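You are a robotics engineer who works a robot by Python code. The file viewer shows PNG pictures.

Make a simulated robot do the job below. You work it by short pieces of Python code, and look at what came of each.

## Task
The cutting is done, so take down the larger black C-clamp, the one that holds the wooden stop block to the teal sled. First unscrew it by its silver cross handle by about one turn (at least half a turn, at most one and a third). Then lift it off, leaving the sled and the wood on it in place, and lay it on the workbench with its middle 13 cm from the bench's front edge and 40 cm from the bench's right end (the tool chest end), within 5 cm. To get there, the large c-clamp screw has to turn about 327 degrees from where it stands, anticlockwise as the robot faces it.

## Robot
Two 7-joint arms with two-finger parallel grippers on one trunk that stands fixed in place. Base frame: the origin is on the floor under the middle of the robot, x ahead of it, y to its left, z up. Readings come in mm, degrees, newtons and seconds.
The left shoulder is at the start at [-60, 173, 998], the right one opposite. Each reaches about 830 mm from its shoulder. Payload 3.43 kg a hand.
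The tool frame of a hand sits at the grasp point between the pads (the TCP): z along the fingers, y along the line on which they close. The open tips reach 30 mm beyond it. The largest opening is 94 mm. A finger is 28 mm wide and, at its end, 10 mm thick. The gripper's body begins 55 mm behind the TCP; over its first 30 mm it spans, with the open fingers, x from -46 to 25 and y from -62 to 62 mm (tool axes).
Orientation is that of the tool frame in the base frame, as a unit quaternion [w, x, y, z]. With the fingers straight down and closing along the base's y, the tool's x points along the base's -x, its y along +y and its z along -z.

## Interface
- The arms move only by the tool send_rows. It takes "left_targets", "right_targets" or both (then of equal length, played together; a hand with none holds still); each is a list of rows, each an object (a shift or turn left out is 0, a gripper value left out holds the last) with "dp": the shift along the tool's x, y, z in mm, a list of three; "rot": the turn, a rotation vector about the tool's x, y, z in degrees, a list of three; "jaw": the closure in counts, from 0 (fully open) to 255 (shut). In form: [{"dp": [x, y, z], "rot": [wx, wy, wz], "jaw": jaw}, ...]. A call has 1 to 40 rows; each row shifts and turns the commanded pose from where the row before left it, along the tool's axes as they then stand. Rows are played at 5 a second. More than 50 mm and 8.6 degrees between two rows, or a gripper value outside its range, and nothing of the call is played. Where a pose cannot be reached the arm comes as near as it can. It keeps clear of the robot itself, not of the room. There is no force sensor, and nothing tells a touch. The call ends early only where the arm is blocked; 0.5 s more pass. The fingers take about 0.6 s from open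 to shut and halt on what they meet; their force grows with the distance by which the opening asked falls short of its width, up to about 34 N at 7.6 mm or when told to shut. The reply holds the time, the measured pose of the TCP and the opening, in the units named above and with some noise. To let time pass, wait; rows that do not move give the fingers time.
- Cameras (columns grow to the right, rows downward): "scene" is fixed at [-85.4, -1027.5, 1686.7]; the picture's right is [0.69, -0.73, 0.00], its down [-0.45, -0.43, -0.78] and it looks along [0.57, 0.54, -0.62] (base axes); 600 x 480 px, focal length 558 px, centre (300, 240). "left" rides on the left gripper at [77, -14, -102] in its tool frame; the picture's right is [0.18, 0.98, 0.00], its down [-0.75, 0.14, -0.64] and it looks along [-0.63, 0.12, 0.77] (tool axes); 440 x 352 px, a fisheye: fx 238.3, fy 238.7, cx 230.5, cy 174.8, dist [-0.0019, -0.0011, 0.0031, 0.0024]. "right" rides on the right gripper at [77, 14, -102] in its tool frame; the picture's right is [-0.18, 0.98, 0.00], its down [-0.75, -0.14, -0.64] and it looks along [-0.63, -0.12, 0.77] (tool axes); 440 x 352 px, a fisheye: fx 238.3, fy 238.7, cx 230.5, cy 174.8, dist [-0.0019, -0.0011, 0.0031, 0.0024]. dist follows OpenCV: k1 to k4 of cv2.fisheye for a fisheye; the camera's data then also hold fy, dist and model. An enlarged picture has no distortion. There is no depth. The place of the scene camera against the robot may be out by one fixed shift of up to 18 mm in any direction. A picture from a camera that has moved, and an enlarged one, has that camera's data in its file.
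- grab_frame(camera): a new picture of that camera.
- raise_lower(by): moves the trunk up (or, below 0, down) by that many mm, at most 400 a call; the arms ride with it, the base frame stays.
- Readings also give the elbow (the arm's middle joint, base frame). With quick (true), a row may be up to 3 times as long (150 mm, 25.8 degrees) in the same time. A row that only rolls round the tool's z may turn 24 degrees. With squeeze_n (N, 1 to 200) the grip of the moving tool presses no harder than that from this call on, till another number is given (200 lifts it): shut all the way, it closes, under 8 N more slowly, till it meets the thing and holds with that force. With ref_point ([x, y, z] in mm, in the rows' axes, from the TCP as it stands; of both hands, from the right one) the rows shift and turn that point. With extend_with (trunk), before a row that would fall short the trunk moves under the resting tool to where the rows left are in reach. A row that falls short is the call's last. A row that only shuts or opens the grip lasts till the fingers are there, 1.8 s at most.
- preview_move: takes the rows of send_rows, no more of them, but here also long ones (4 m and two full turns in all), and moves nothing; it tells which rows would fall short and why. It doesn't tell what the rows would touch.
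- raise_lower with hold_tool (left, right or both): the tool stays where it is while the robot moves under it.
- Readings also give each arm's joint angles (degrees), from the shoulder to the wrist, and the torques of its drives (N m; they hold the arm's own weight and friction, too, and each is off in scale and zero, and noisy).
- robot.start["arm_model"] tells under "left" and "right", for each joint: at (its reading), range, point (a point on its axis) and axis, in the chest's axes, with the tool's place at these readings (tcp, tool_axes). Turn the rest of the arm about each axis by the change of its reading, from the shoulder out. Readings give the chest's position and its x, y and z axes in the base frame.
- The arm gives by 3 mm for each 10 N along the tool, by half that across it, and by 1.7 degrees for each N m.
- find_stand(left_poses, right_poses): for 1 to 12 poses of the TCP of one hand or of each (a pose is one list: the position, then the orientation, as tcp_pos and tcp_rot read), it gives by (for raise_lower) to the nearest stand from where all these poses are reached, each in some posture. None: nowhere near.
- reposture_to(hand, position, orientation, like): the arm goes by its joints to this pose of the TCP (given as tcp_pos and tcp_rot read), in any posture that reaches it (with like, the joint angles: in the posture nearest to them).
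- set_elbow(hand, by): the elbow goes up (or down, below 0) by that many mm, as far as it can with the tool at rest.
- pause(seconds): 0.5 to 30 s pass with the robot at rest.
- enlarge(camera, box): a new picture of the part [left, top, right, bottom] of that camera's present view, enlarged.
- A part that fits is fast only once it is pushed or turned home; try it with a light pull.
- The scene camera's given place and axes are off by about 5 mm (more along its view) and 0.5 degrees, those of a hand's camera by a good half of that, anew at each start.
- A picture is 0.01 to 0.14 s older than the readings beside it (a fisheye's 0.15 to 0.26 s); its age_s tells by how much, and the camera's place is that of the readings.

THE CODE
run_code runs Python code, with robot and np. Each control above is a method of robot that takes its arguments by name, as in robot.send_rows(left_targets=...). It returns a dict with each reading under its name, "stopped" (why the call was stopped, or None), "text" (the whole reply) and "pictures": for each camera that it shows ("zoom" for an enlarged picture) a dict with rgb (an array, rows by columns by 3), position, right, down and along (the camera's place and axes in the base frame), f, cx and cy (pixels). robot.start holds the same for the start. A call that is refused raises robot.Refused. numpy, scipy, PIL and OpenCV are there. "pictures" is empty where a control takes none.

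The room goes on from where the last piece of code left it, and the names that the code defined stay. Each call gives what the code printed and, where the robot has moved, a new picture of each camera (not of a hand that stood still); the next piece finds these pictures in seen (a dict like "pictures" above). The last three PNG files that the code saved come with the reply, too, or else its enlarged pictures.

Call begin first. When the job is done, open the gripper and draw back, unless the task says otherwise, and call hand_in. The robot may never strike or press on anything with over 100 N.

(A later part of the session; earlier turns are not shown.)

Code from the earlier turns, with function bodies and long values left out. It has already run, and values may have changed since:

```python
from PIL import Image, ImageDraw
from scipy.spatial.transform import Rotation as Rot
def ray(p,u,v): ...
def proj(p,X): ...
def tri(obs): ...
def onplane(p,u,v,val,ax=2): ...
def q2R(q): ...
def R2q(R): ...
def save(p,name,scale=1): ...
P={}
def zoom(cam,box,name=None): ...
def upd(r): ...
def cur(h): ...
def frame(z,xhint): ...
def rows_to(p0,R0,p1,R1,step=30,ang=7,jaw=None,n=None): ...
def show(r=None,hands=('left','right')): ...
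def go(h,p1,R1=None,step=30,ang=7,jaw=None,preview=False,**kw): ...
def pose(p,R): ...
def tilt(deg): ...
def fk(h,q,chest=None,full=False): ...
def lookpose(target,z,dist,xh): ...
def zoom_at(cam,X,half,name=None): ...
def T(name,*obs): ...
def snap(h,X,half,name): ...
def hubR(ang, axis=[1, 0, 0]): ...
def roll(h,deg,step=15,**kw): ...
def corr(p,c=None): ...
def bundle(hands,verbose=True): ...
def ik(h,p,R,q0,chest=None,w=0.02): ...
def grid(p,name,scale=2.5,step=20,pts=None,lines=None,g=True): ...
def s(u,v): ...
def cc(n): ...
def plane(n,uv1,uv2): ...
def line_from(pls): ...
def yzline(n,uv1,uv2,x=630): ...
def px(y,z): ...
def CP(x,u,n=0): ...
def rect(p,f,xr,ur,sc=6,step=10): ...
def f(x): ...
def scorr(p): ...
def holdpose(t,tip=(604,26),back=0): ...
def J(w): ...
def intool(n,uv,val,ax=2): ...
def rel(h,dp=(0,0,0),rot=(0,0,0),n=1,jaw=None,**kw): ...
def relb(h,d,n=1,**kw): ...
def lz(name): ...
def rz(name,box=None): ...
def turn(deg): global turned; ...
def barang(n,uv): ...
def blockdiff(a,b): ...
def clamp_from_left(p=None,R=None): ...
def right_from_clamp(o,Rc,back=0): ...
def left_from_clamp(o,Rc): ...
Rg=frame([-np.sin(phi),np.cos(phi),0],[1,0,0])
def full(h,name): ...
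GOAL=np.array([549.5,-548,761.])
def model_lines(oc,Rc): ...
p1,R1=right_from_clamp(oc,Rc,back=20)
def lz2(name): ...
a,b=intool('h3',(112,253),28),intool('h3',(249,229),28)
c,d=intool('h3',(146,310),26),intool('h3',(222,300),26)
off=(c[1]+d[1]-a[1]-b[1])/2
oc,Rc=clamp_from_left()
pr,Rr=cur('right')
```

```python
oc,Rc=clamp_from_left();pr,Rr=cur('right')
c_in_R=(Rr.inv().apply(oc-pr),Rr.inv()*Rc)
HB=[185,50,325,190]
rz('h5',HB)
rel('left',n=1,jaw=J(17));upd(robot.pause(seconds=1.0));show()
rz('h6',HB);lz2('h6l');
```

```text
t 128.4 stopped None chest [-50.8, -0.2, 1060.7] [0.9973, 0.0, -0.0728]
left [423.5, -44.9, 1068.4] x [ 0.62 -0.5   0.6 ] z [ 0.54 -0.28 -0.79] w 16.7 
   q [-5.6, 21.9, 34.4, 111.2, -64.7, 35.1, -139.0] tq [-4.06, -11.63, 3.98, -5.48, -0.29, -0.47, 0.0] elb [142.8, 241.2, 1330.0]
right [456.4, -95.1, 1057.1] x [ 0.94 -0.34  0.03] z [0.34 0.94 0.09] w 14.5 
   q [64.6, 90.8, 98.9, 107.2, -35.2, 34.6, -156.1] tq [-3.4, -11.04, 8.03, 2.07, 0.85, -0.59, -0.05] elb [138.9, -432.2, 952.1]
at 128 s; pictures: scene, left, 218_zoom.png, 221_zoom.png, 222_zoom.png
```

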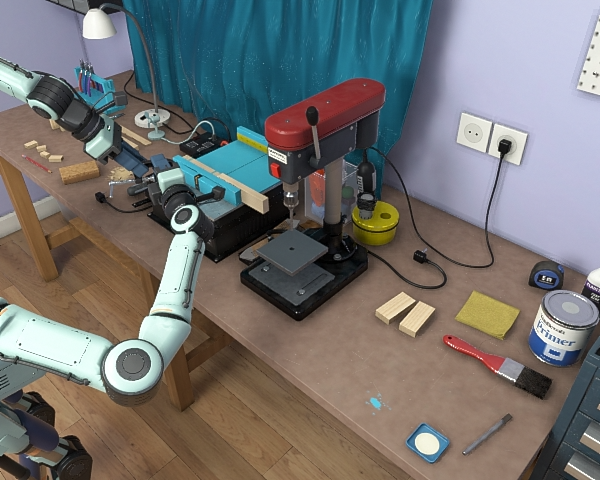

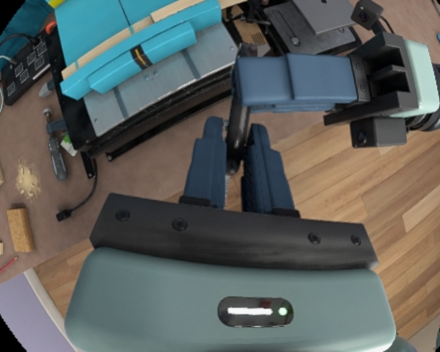

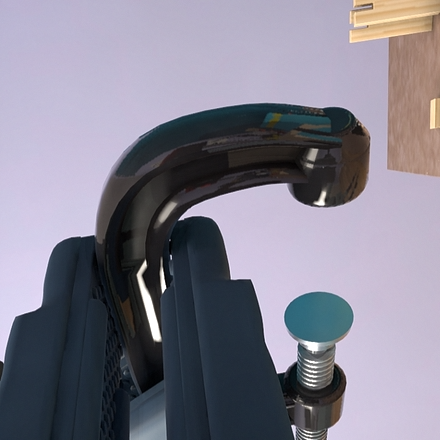

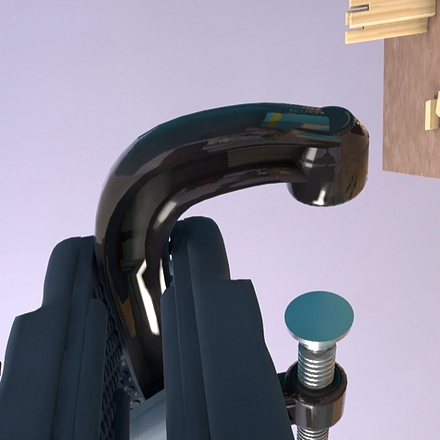

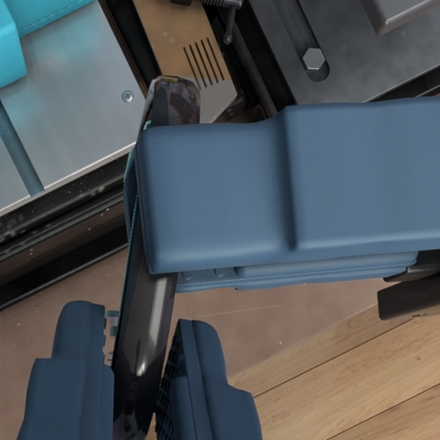

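```python
rel('left',n=1,jaw=J(30));rel('left',(0,0,-30),n=6);rel('left',(0,0,-40),n=4)
pl,Rl=cur('left');go('left',[330,130,1150],Rl,step=25,jaw=0);show()
def clamp_from_right(p=None,R=None):
    if p is None: p,R=cur('right')
    return p+R.apply(c_in_R[0]),R*c_in_R[1]
CPTS=np.array([[524,0,0],[529,-51,0],[529,11,0],[678,0,0],[670,0,42],[585,0,42]],float)
dirh=np.array([0.83,-0.56,0]);dirh/=np.linalg.norm(dirh)
ex=-dirh;nn=np.array([0,0,-1.]);RcP=Rot.from_matrix(np.column_stack([ex,nn,np.cross(ex,nn)]))
MID=np.array([606,0,20.])
oP=GOAL+[0,0,7]-RcP.apply(MID)
RRP=RcP*c_in_R[1].inv();pRP=oP-RRP.apply(c_in_R[0]);print(pRP,RRP.as_matrix())
W1=(np.array([400,-400,1010.]),frame([0.9,0.1,-0.42],[0,-0.5,-0.86]))
W2=(pRP+[-10,0,110],RRP)
p0,R0=cur('right')
for A,B in (((p0,R0),W1),(W1,W2)):
    for f in np.linspace(0,1,6):
        p=A[0]+f*(B[0]-A[0]);R=A[1]*Rot.from_rotvec(f*(A[1].inv()*B[1]).as_rotvec())
        o,Rc=clamp_from_right(p,R);X=o+Rc.apply(CPTS);print(X[X[:,0].argmax()],X[:,2].min().round())
print('drill table corner',tri([(scorr(P['s0']),292,273),(cc('h1l2'),230,123)]),'chuck/hole',tri([(scorr(P['s0']),291,249),(cc('h1l2'),258,38)]))
print('head front',onplane(scorr(P['s0']),275,165,-345,1))
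rows=rows_to(p0,R0,*W1,step=25,ang=6)+rows_to(*W1,*W2,step=20,ang=5)
print(len(rows),robot.preview_move(right_targets=rows[:40])['text'])
```

```text
t 134.8 stopped None chest [-50.8, 0.4, 1061.8] [0.9974, 0.0, -0.0722]
left [331.1, 127.9, 1148.9] x [ 0.62 -0.51  0.6 ] z [ 0.54 -0.28 -0.8 ] w 94.0 
   q [-66.3, -21.4, -35.3, 124.9, -41.5, 46.3, -172.2] tq [-1.09, 2.15, 4.05, -5.68, -0.13, -0.6, 0.06] elb [-21.9, 367.1, 1320.1]
right [456.5, -95.3, 1057.1] x [ 0.94 -0.34  0.03] z [0.34 0.94 0.09] w 14.5 
   q [64.7, 90.9, 98.8, 107.3, -35.3, 34.6, -156.1] tq [-3.19, -10.94, 7.74, 2.22, 0.85, -0.52, -0.03] elb [140.7, -435.2, 954.0]
[ 508.34 -544.57  790.25] [[-0.8   0.56  0.21]
 [ 0.54  0.83 -0.15]
 [-0.26 -0.   -0.97]]
[ 500.98  -95.   1019.37] 1014.0
[ 480.19 -162.55 1043.75] 1001.0
[ 464.84 -230.33 1026.02] 985.0
[ 446.38 -295.88 1008.86] 971.0
[ 452.04 -226.07 1052.15] 961.0
[ 472.39 -303.95 1042.11] 954.0
[ 472.39 -303.95 1042.11] 954.0
[ 515.53 -355.   1017.12] 937.0
[ 552.43 -409.82  986.15] 921.0
[ 582.53 -465.11  961.94] 906.0
[ 605.14 -522.55  921.45] 892.0
[ 618.66 -577.28  878.  ] 867.0
drill table corner (array([ 595.8 , -329.  ,  796.17]), [12.7, 12.7]) chuck/hole (array([ 611.49, -327.88,  871.61]), [1.9, 1.9])
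head front [ 555.76 -345.   1121.38]
34 every row is in reach
at 135 s; pictures: scene, left
```

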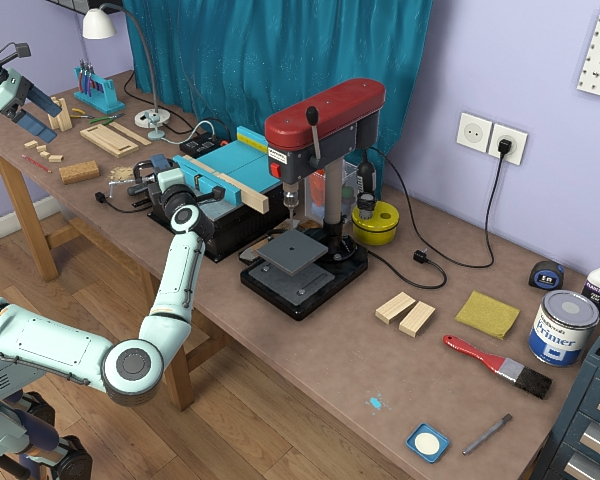

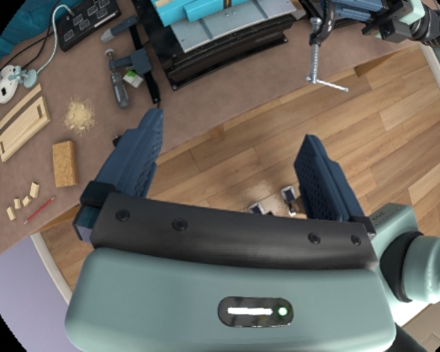

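```python
W1=(np.array([390,-420,1010.]),W1[1]);W2a=(np.array([430,-570,950.]),RRP);W2=(pRP+[0,0,70],RRP)
for W,st,an in ((W1,18,4.5),(W2a,14,3.5),(W2,12,3)):
    t=go('right',*W,step=st,ang=an,preview=True)
    if 'every row' not in t: print(t);break
    r=go('right',*W,step=st,ang=an);show(hands=['right'])
    if r['stopped']:break
rz('h7',HB);zoom('scene',[300,290,450,410],'sE');
```

```text
t 139.8 stopped None chest [-50.9, 0.6, 1061.8] [0.9974, 0.0, -0.0721]
right [390.6, -419.3, 1011.0] x [-0.3  -0.56 -0.77] z [ 0.9   0.1  -0.42] w 14.5 
   q [114.8, 42.2, 91.6, 124.4, -1.0, -3.2, -99.2] tq [-0.26, -8.84, 6.87, -2.96, -0.02, -0.51, 0.0] elb [-65.6, -453.5, 1214.6]
t 145.2 stopped None chest [-51.3, 0.7, 1061.5] [0.9974, 0.0, -0.0727]
right [428.8, -569.8, 947.3] x [-0.8   0.54 -0.26] z [ 0.21 -0.15 -0.97] w 14.5 
   q [22.5, 34.4, -25.3, 67.7, 4.9, 48.9, -10.3] tq [-3.97, -16.91, -0.61, -6.79, 0.06, -0.4, -0.03] elb [178.3, -348.6, 1243.7]
t 148.6 stopped None chest [-51.3, 0.6, 1061.5] [0.9974, 0.0, -0.0728]
right [509.0, -542.8, 862.4] x [-0.8   0.54 -0.26] z [ 0.21 -0.15 -0.97] w 14.5 
   q [22.7, 53.7, -24.0, 48.4, 6.4, 50.1, -3.3] tq [-4.72, -20.11, -0.89, -6.99, 0.07, -0.27, -0.03] elb [240.8, -346.2, 1153.4]
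at 149 s; pictures: scene, right, 236_zoom.png, 237_zoom.png
```

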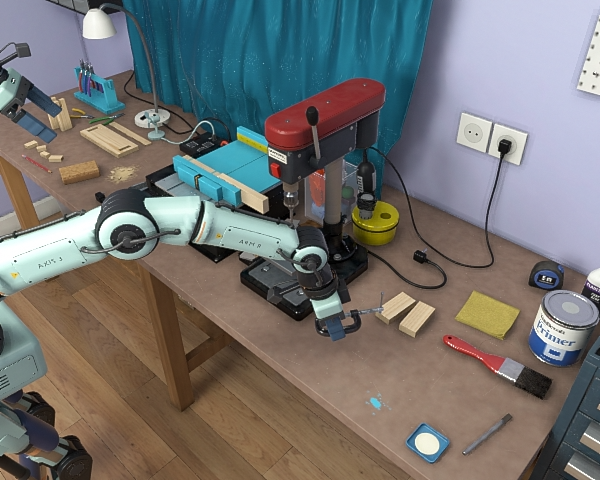

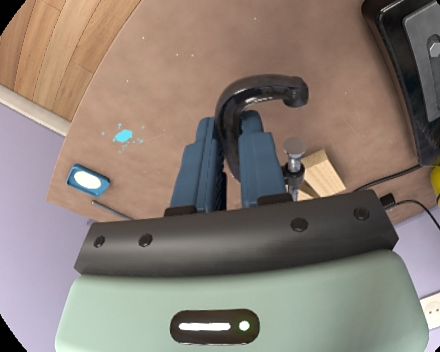

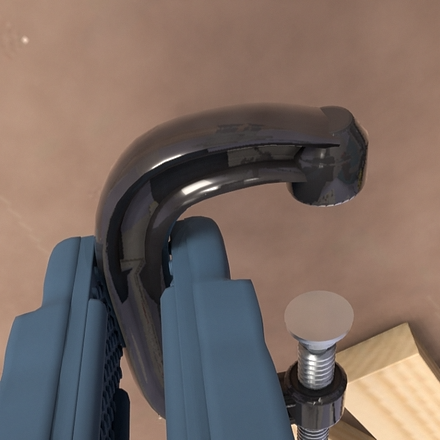

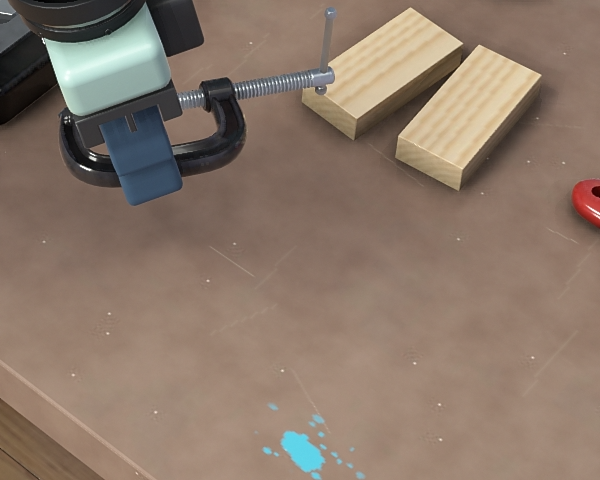

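```python
go('right',[pRP[0],pRP[1],804],RRP,step=6);show(hands=['right'])
r=upd(robot.pause(seconds=0.5));print(r['right_tcp_pos'],r['right_joint torques'])
for i in range(7):
    r=relb('right',[0,0,-2],n=2);print(i,r['right_tcp_pos'],r['right_joint torques'],r['right_grip_width'])
    if i==1: base=np.array(r['right_joint torques'])
    if i>1 and r['right_joint torques'][1]-base[1]>2.0: print('touch');break
rz('h8',HB);zoom('scene',[310,310,410,390],'sF');
```

```text
t 151.1 stopped None chest [-51.3, 0.6, 1061.5] [0.9974, 0.0, -0.0727]
right [508.5, -544.6, 802.5] x [-0.8   0.54 -0.26] z [ 0.22 -0.15 -0.96] w 14.5 
   q [25.3, 59.5, -22.5, 47.4, 7.4, 44.5, -4.1] tq [-4.1, -20.23, -0.57, -6.32, 0.13, -0.44, -0.1] elb [243.9, -351.1, 1118.5]
[508.4, -544.7, 802.6] [-4.78, -20.08, -0.96, -6.64, 0.08, -0.34, -0.02]
0 [508.7, -545.5, 801.1] [-4.67, -19.61, -0.82, -6.59, 0.07, -0.45, -0.05] 14.5
1 [508.5, -544.5, 798.5] [-4.37, -19.67, -0.6, -6.94, 0.1, -0.43, -0.05] 14.5
2 [507.8, -544.6, 796.1] [-4.44, -19.48, -0.57, -6.99, 0.1, -0.46, -0.08] 14.5
3 [508.4, -545.5, 793.2] [-4.2, -19.73, -0.74, -6.56, 0.09, -0.42, -0.09] 14.5
4 [508.0, -545.3, 791.9] [-3.94, -17.41, -0.56, -5.52, 0.09, -0.24, -0.09] 14.5
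touch
at 156 s; pictures: scene, right, 246_zoom.png, 247_zoom.png
```

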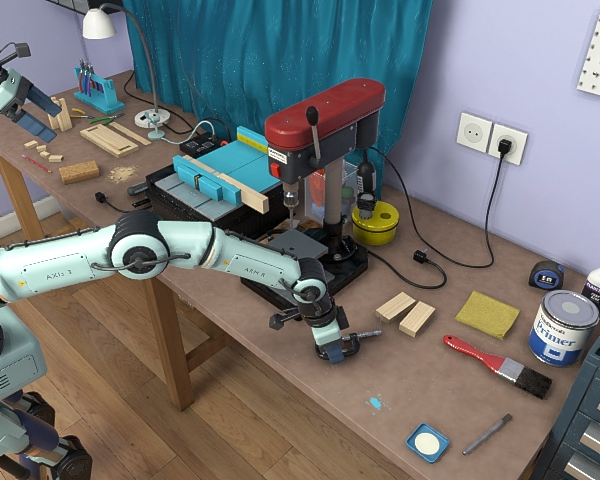

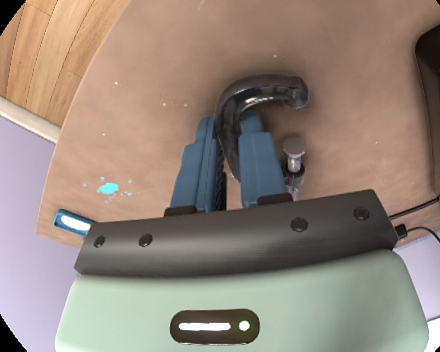

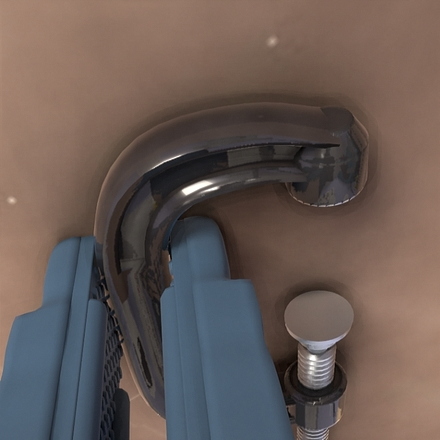

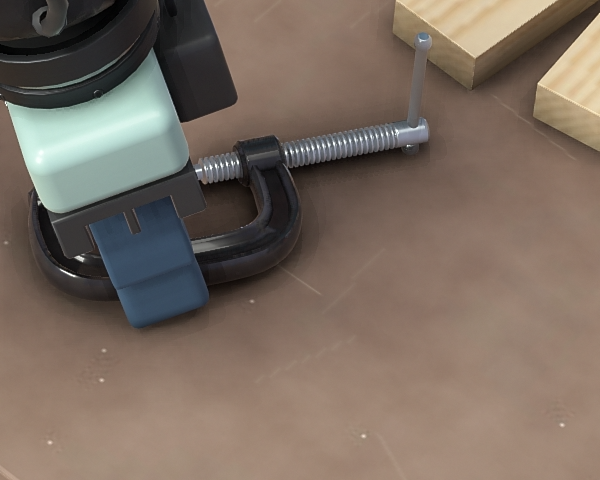

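```python
rel('right',n=1,jaw=J(17));rel('right',n=1,jaw=J(24));upd(robot.pause(seconds=0.7));rz('h9',HB)
rel('right',(0,0,-25),n=8);rel('right',(0,0,-75),n=6);show(hands=['right'])
rz('e1',[160,0,340,180]);zoom('scene',[300,300,420,396],'sG');
```

```text
t 161.5 stopped None chest [-50.8, -0.5, 1062.0] [0.9974, 0.0, -0.0727]
right [486.1, -531.0, 889.3] x [-0.8   0.54 -0.27] z [ 0.22 -0.15 -0.96] w 24.0 
   q [19.2, 44.7, -24.6, 62.2, 4.7, 45.0, -3.3] tq [-4.23, -17.54, -1.07, -5.94, -0.04, -0.14, -0.01] elb [220.1, -335.3, 1203.8]
at 162 s; pictures: scene, right, 252_zoom.png, 255_zoom.png, 256_zoom.png
```

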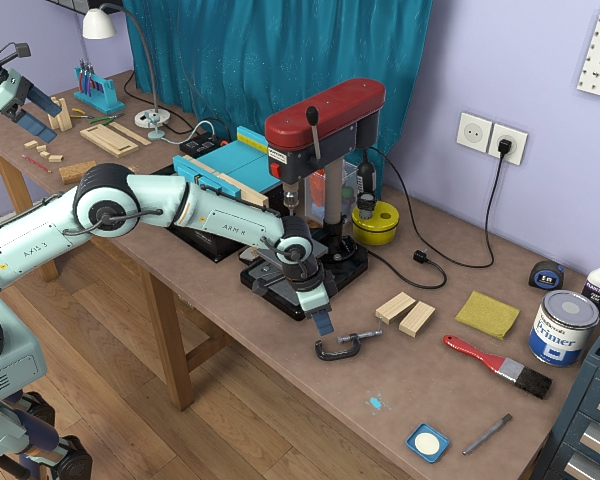

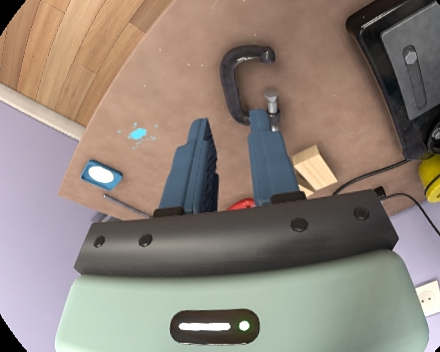

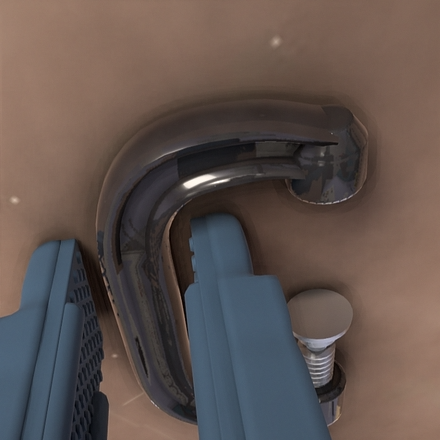

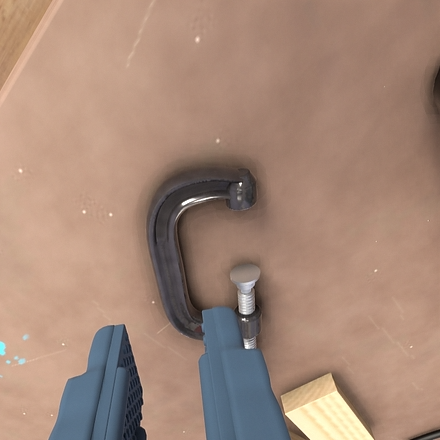

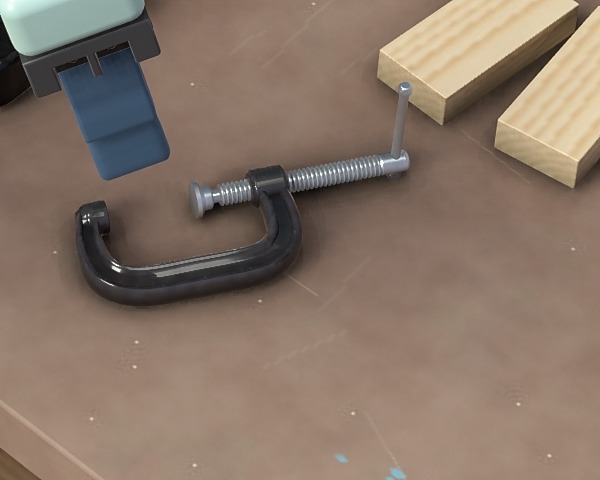

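```python
pad=onplane(cc('e1'),245,275,769);anv=onplane(cc('e1'),241,205,769);sp=onplane(cc('e1'),166,255,768)
ex=(anv-pad)/np.linalg.norm(anv-pad);uu=np.cross(ex,[0,0,-1.])
for nm,(x,u) in dict(bbox=(601,19.5),frame=(628,22)).items():
    m=pad+(x-619)*ex+u*uu;print(nm,m,'from front',m[0]-419.5,'from right end',m[1]+948)
print(pad,anv,sp)
go('right',[330,-430,1020],None,step=25,jaw=0);upd(robot.pause(seconds=2));show()
z=zoom('scene',[180,155,280,235],'s_end')
Image.fromarray(np.hstack([P['s_clamp']['rgb'],z['rgb']])).save('a.png')
g=robot.grab_frame(camera='scene')['pictures']['scene']
Image.fromarray(np.hstack([P['s0']['rgb'],g['rgb']])).save('b.png')
```

```text
bbox [ 554.45 -553.62  769.  ] from front 134.95193577414648 from right end 394.37608602097566
frame [ 530.5  -540.91  769.  ] from front 111.0033245189129 from right end 407.09276872306793
[ 550.09 -527.45  769.  ] [ 517.62 -506.15  769.  ] [ 511.22 -548.98  768.  ]
t 166.1 stopped None chest [-50.3, 0.1, 1062.7] [0.9974, 0.0, -0.0717]
left [331.2, 130.5, 1149.8] x [ 0.62 -0.51  0.6 ] z [ 0.54 -0.28 -0.8 ] w 94.0 
   q [-66.2, -21.3, -35.2, 124.9, -41.4, 46.3, -172.2] tq [-1.58, 1.86, 3.84, -5.84, -0.11, -0.69, -0.01] elb [-19.8, 365.7, 1323.1]
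right [330.7, -429.5, 1016.8] x [-0.79  0.55 -0.27] z [ 0.22 -0.15 -0.96] w 93.9 
   q [-11.6, 1.8, -39.5, 110.6, -23.4, 41.2, 18.1] tq [-1.64, -5.04, 1.43, -5.77, -0.05, -0.2, -0.08] elb [40.2, -295.5, 1353.4]
at 166 s; pictures: scene, right, a.png, b.png
```

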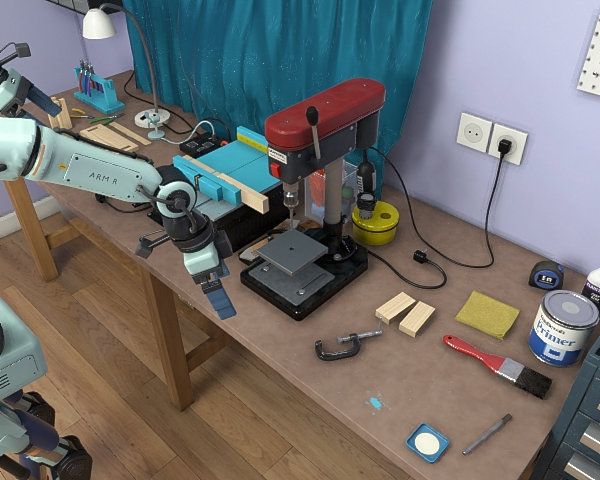

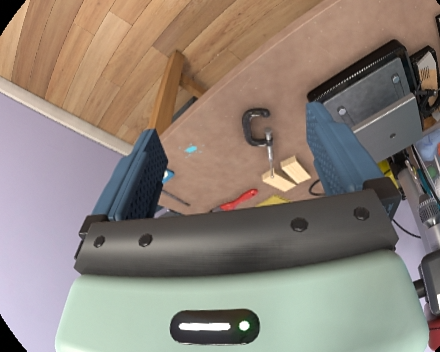

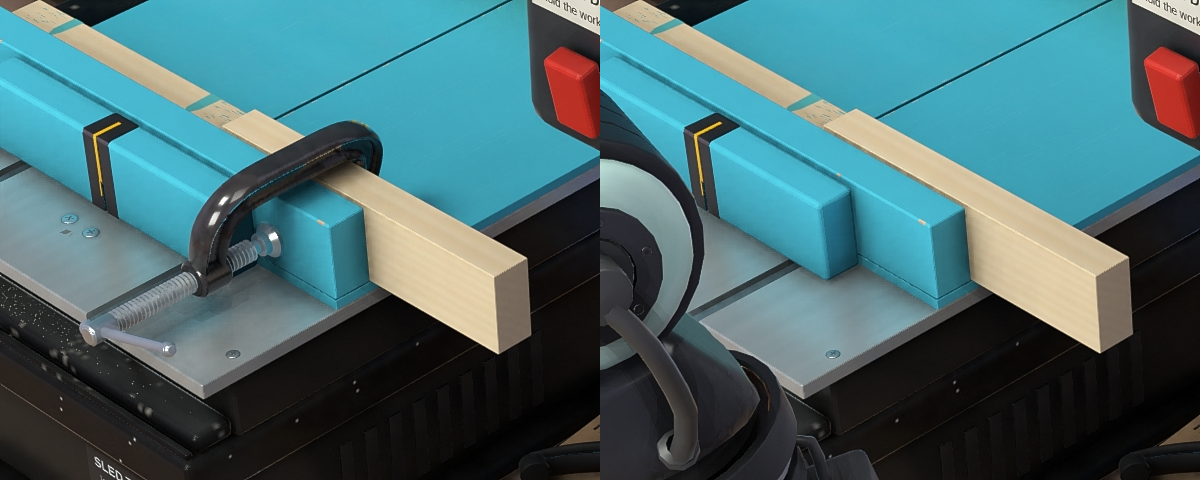

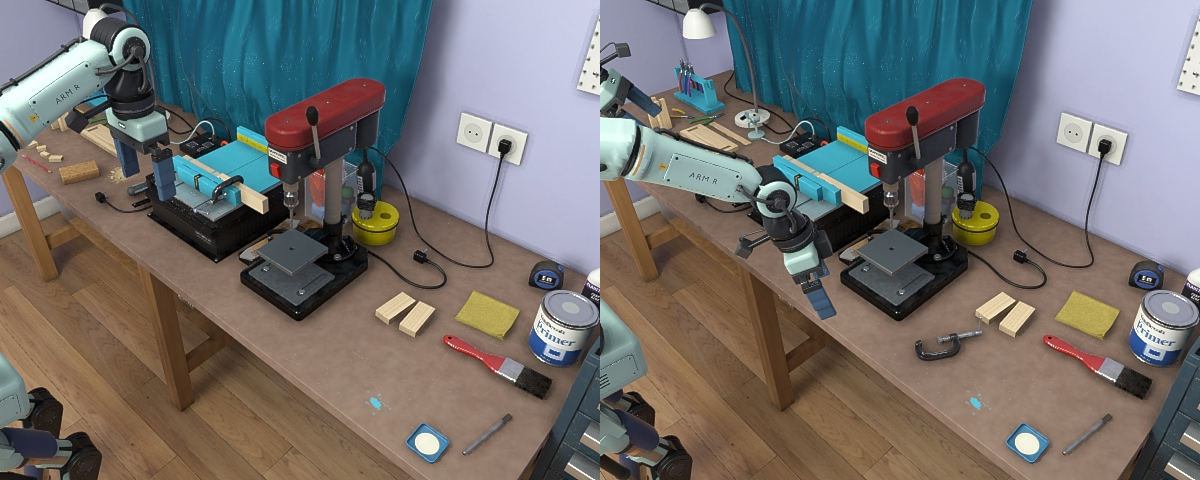

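Request:
hand_in()

```text
Handed in.
```

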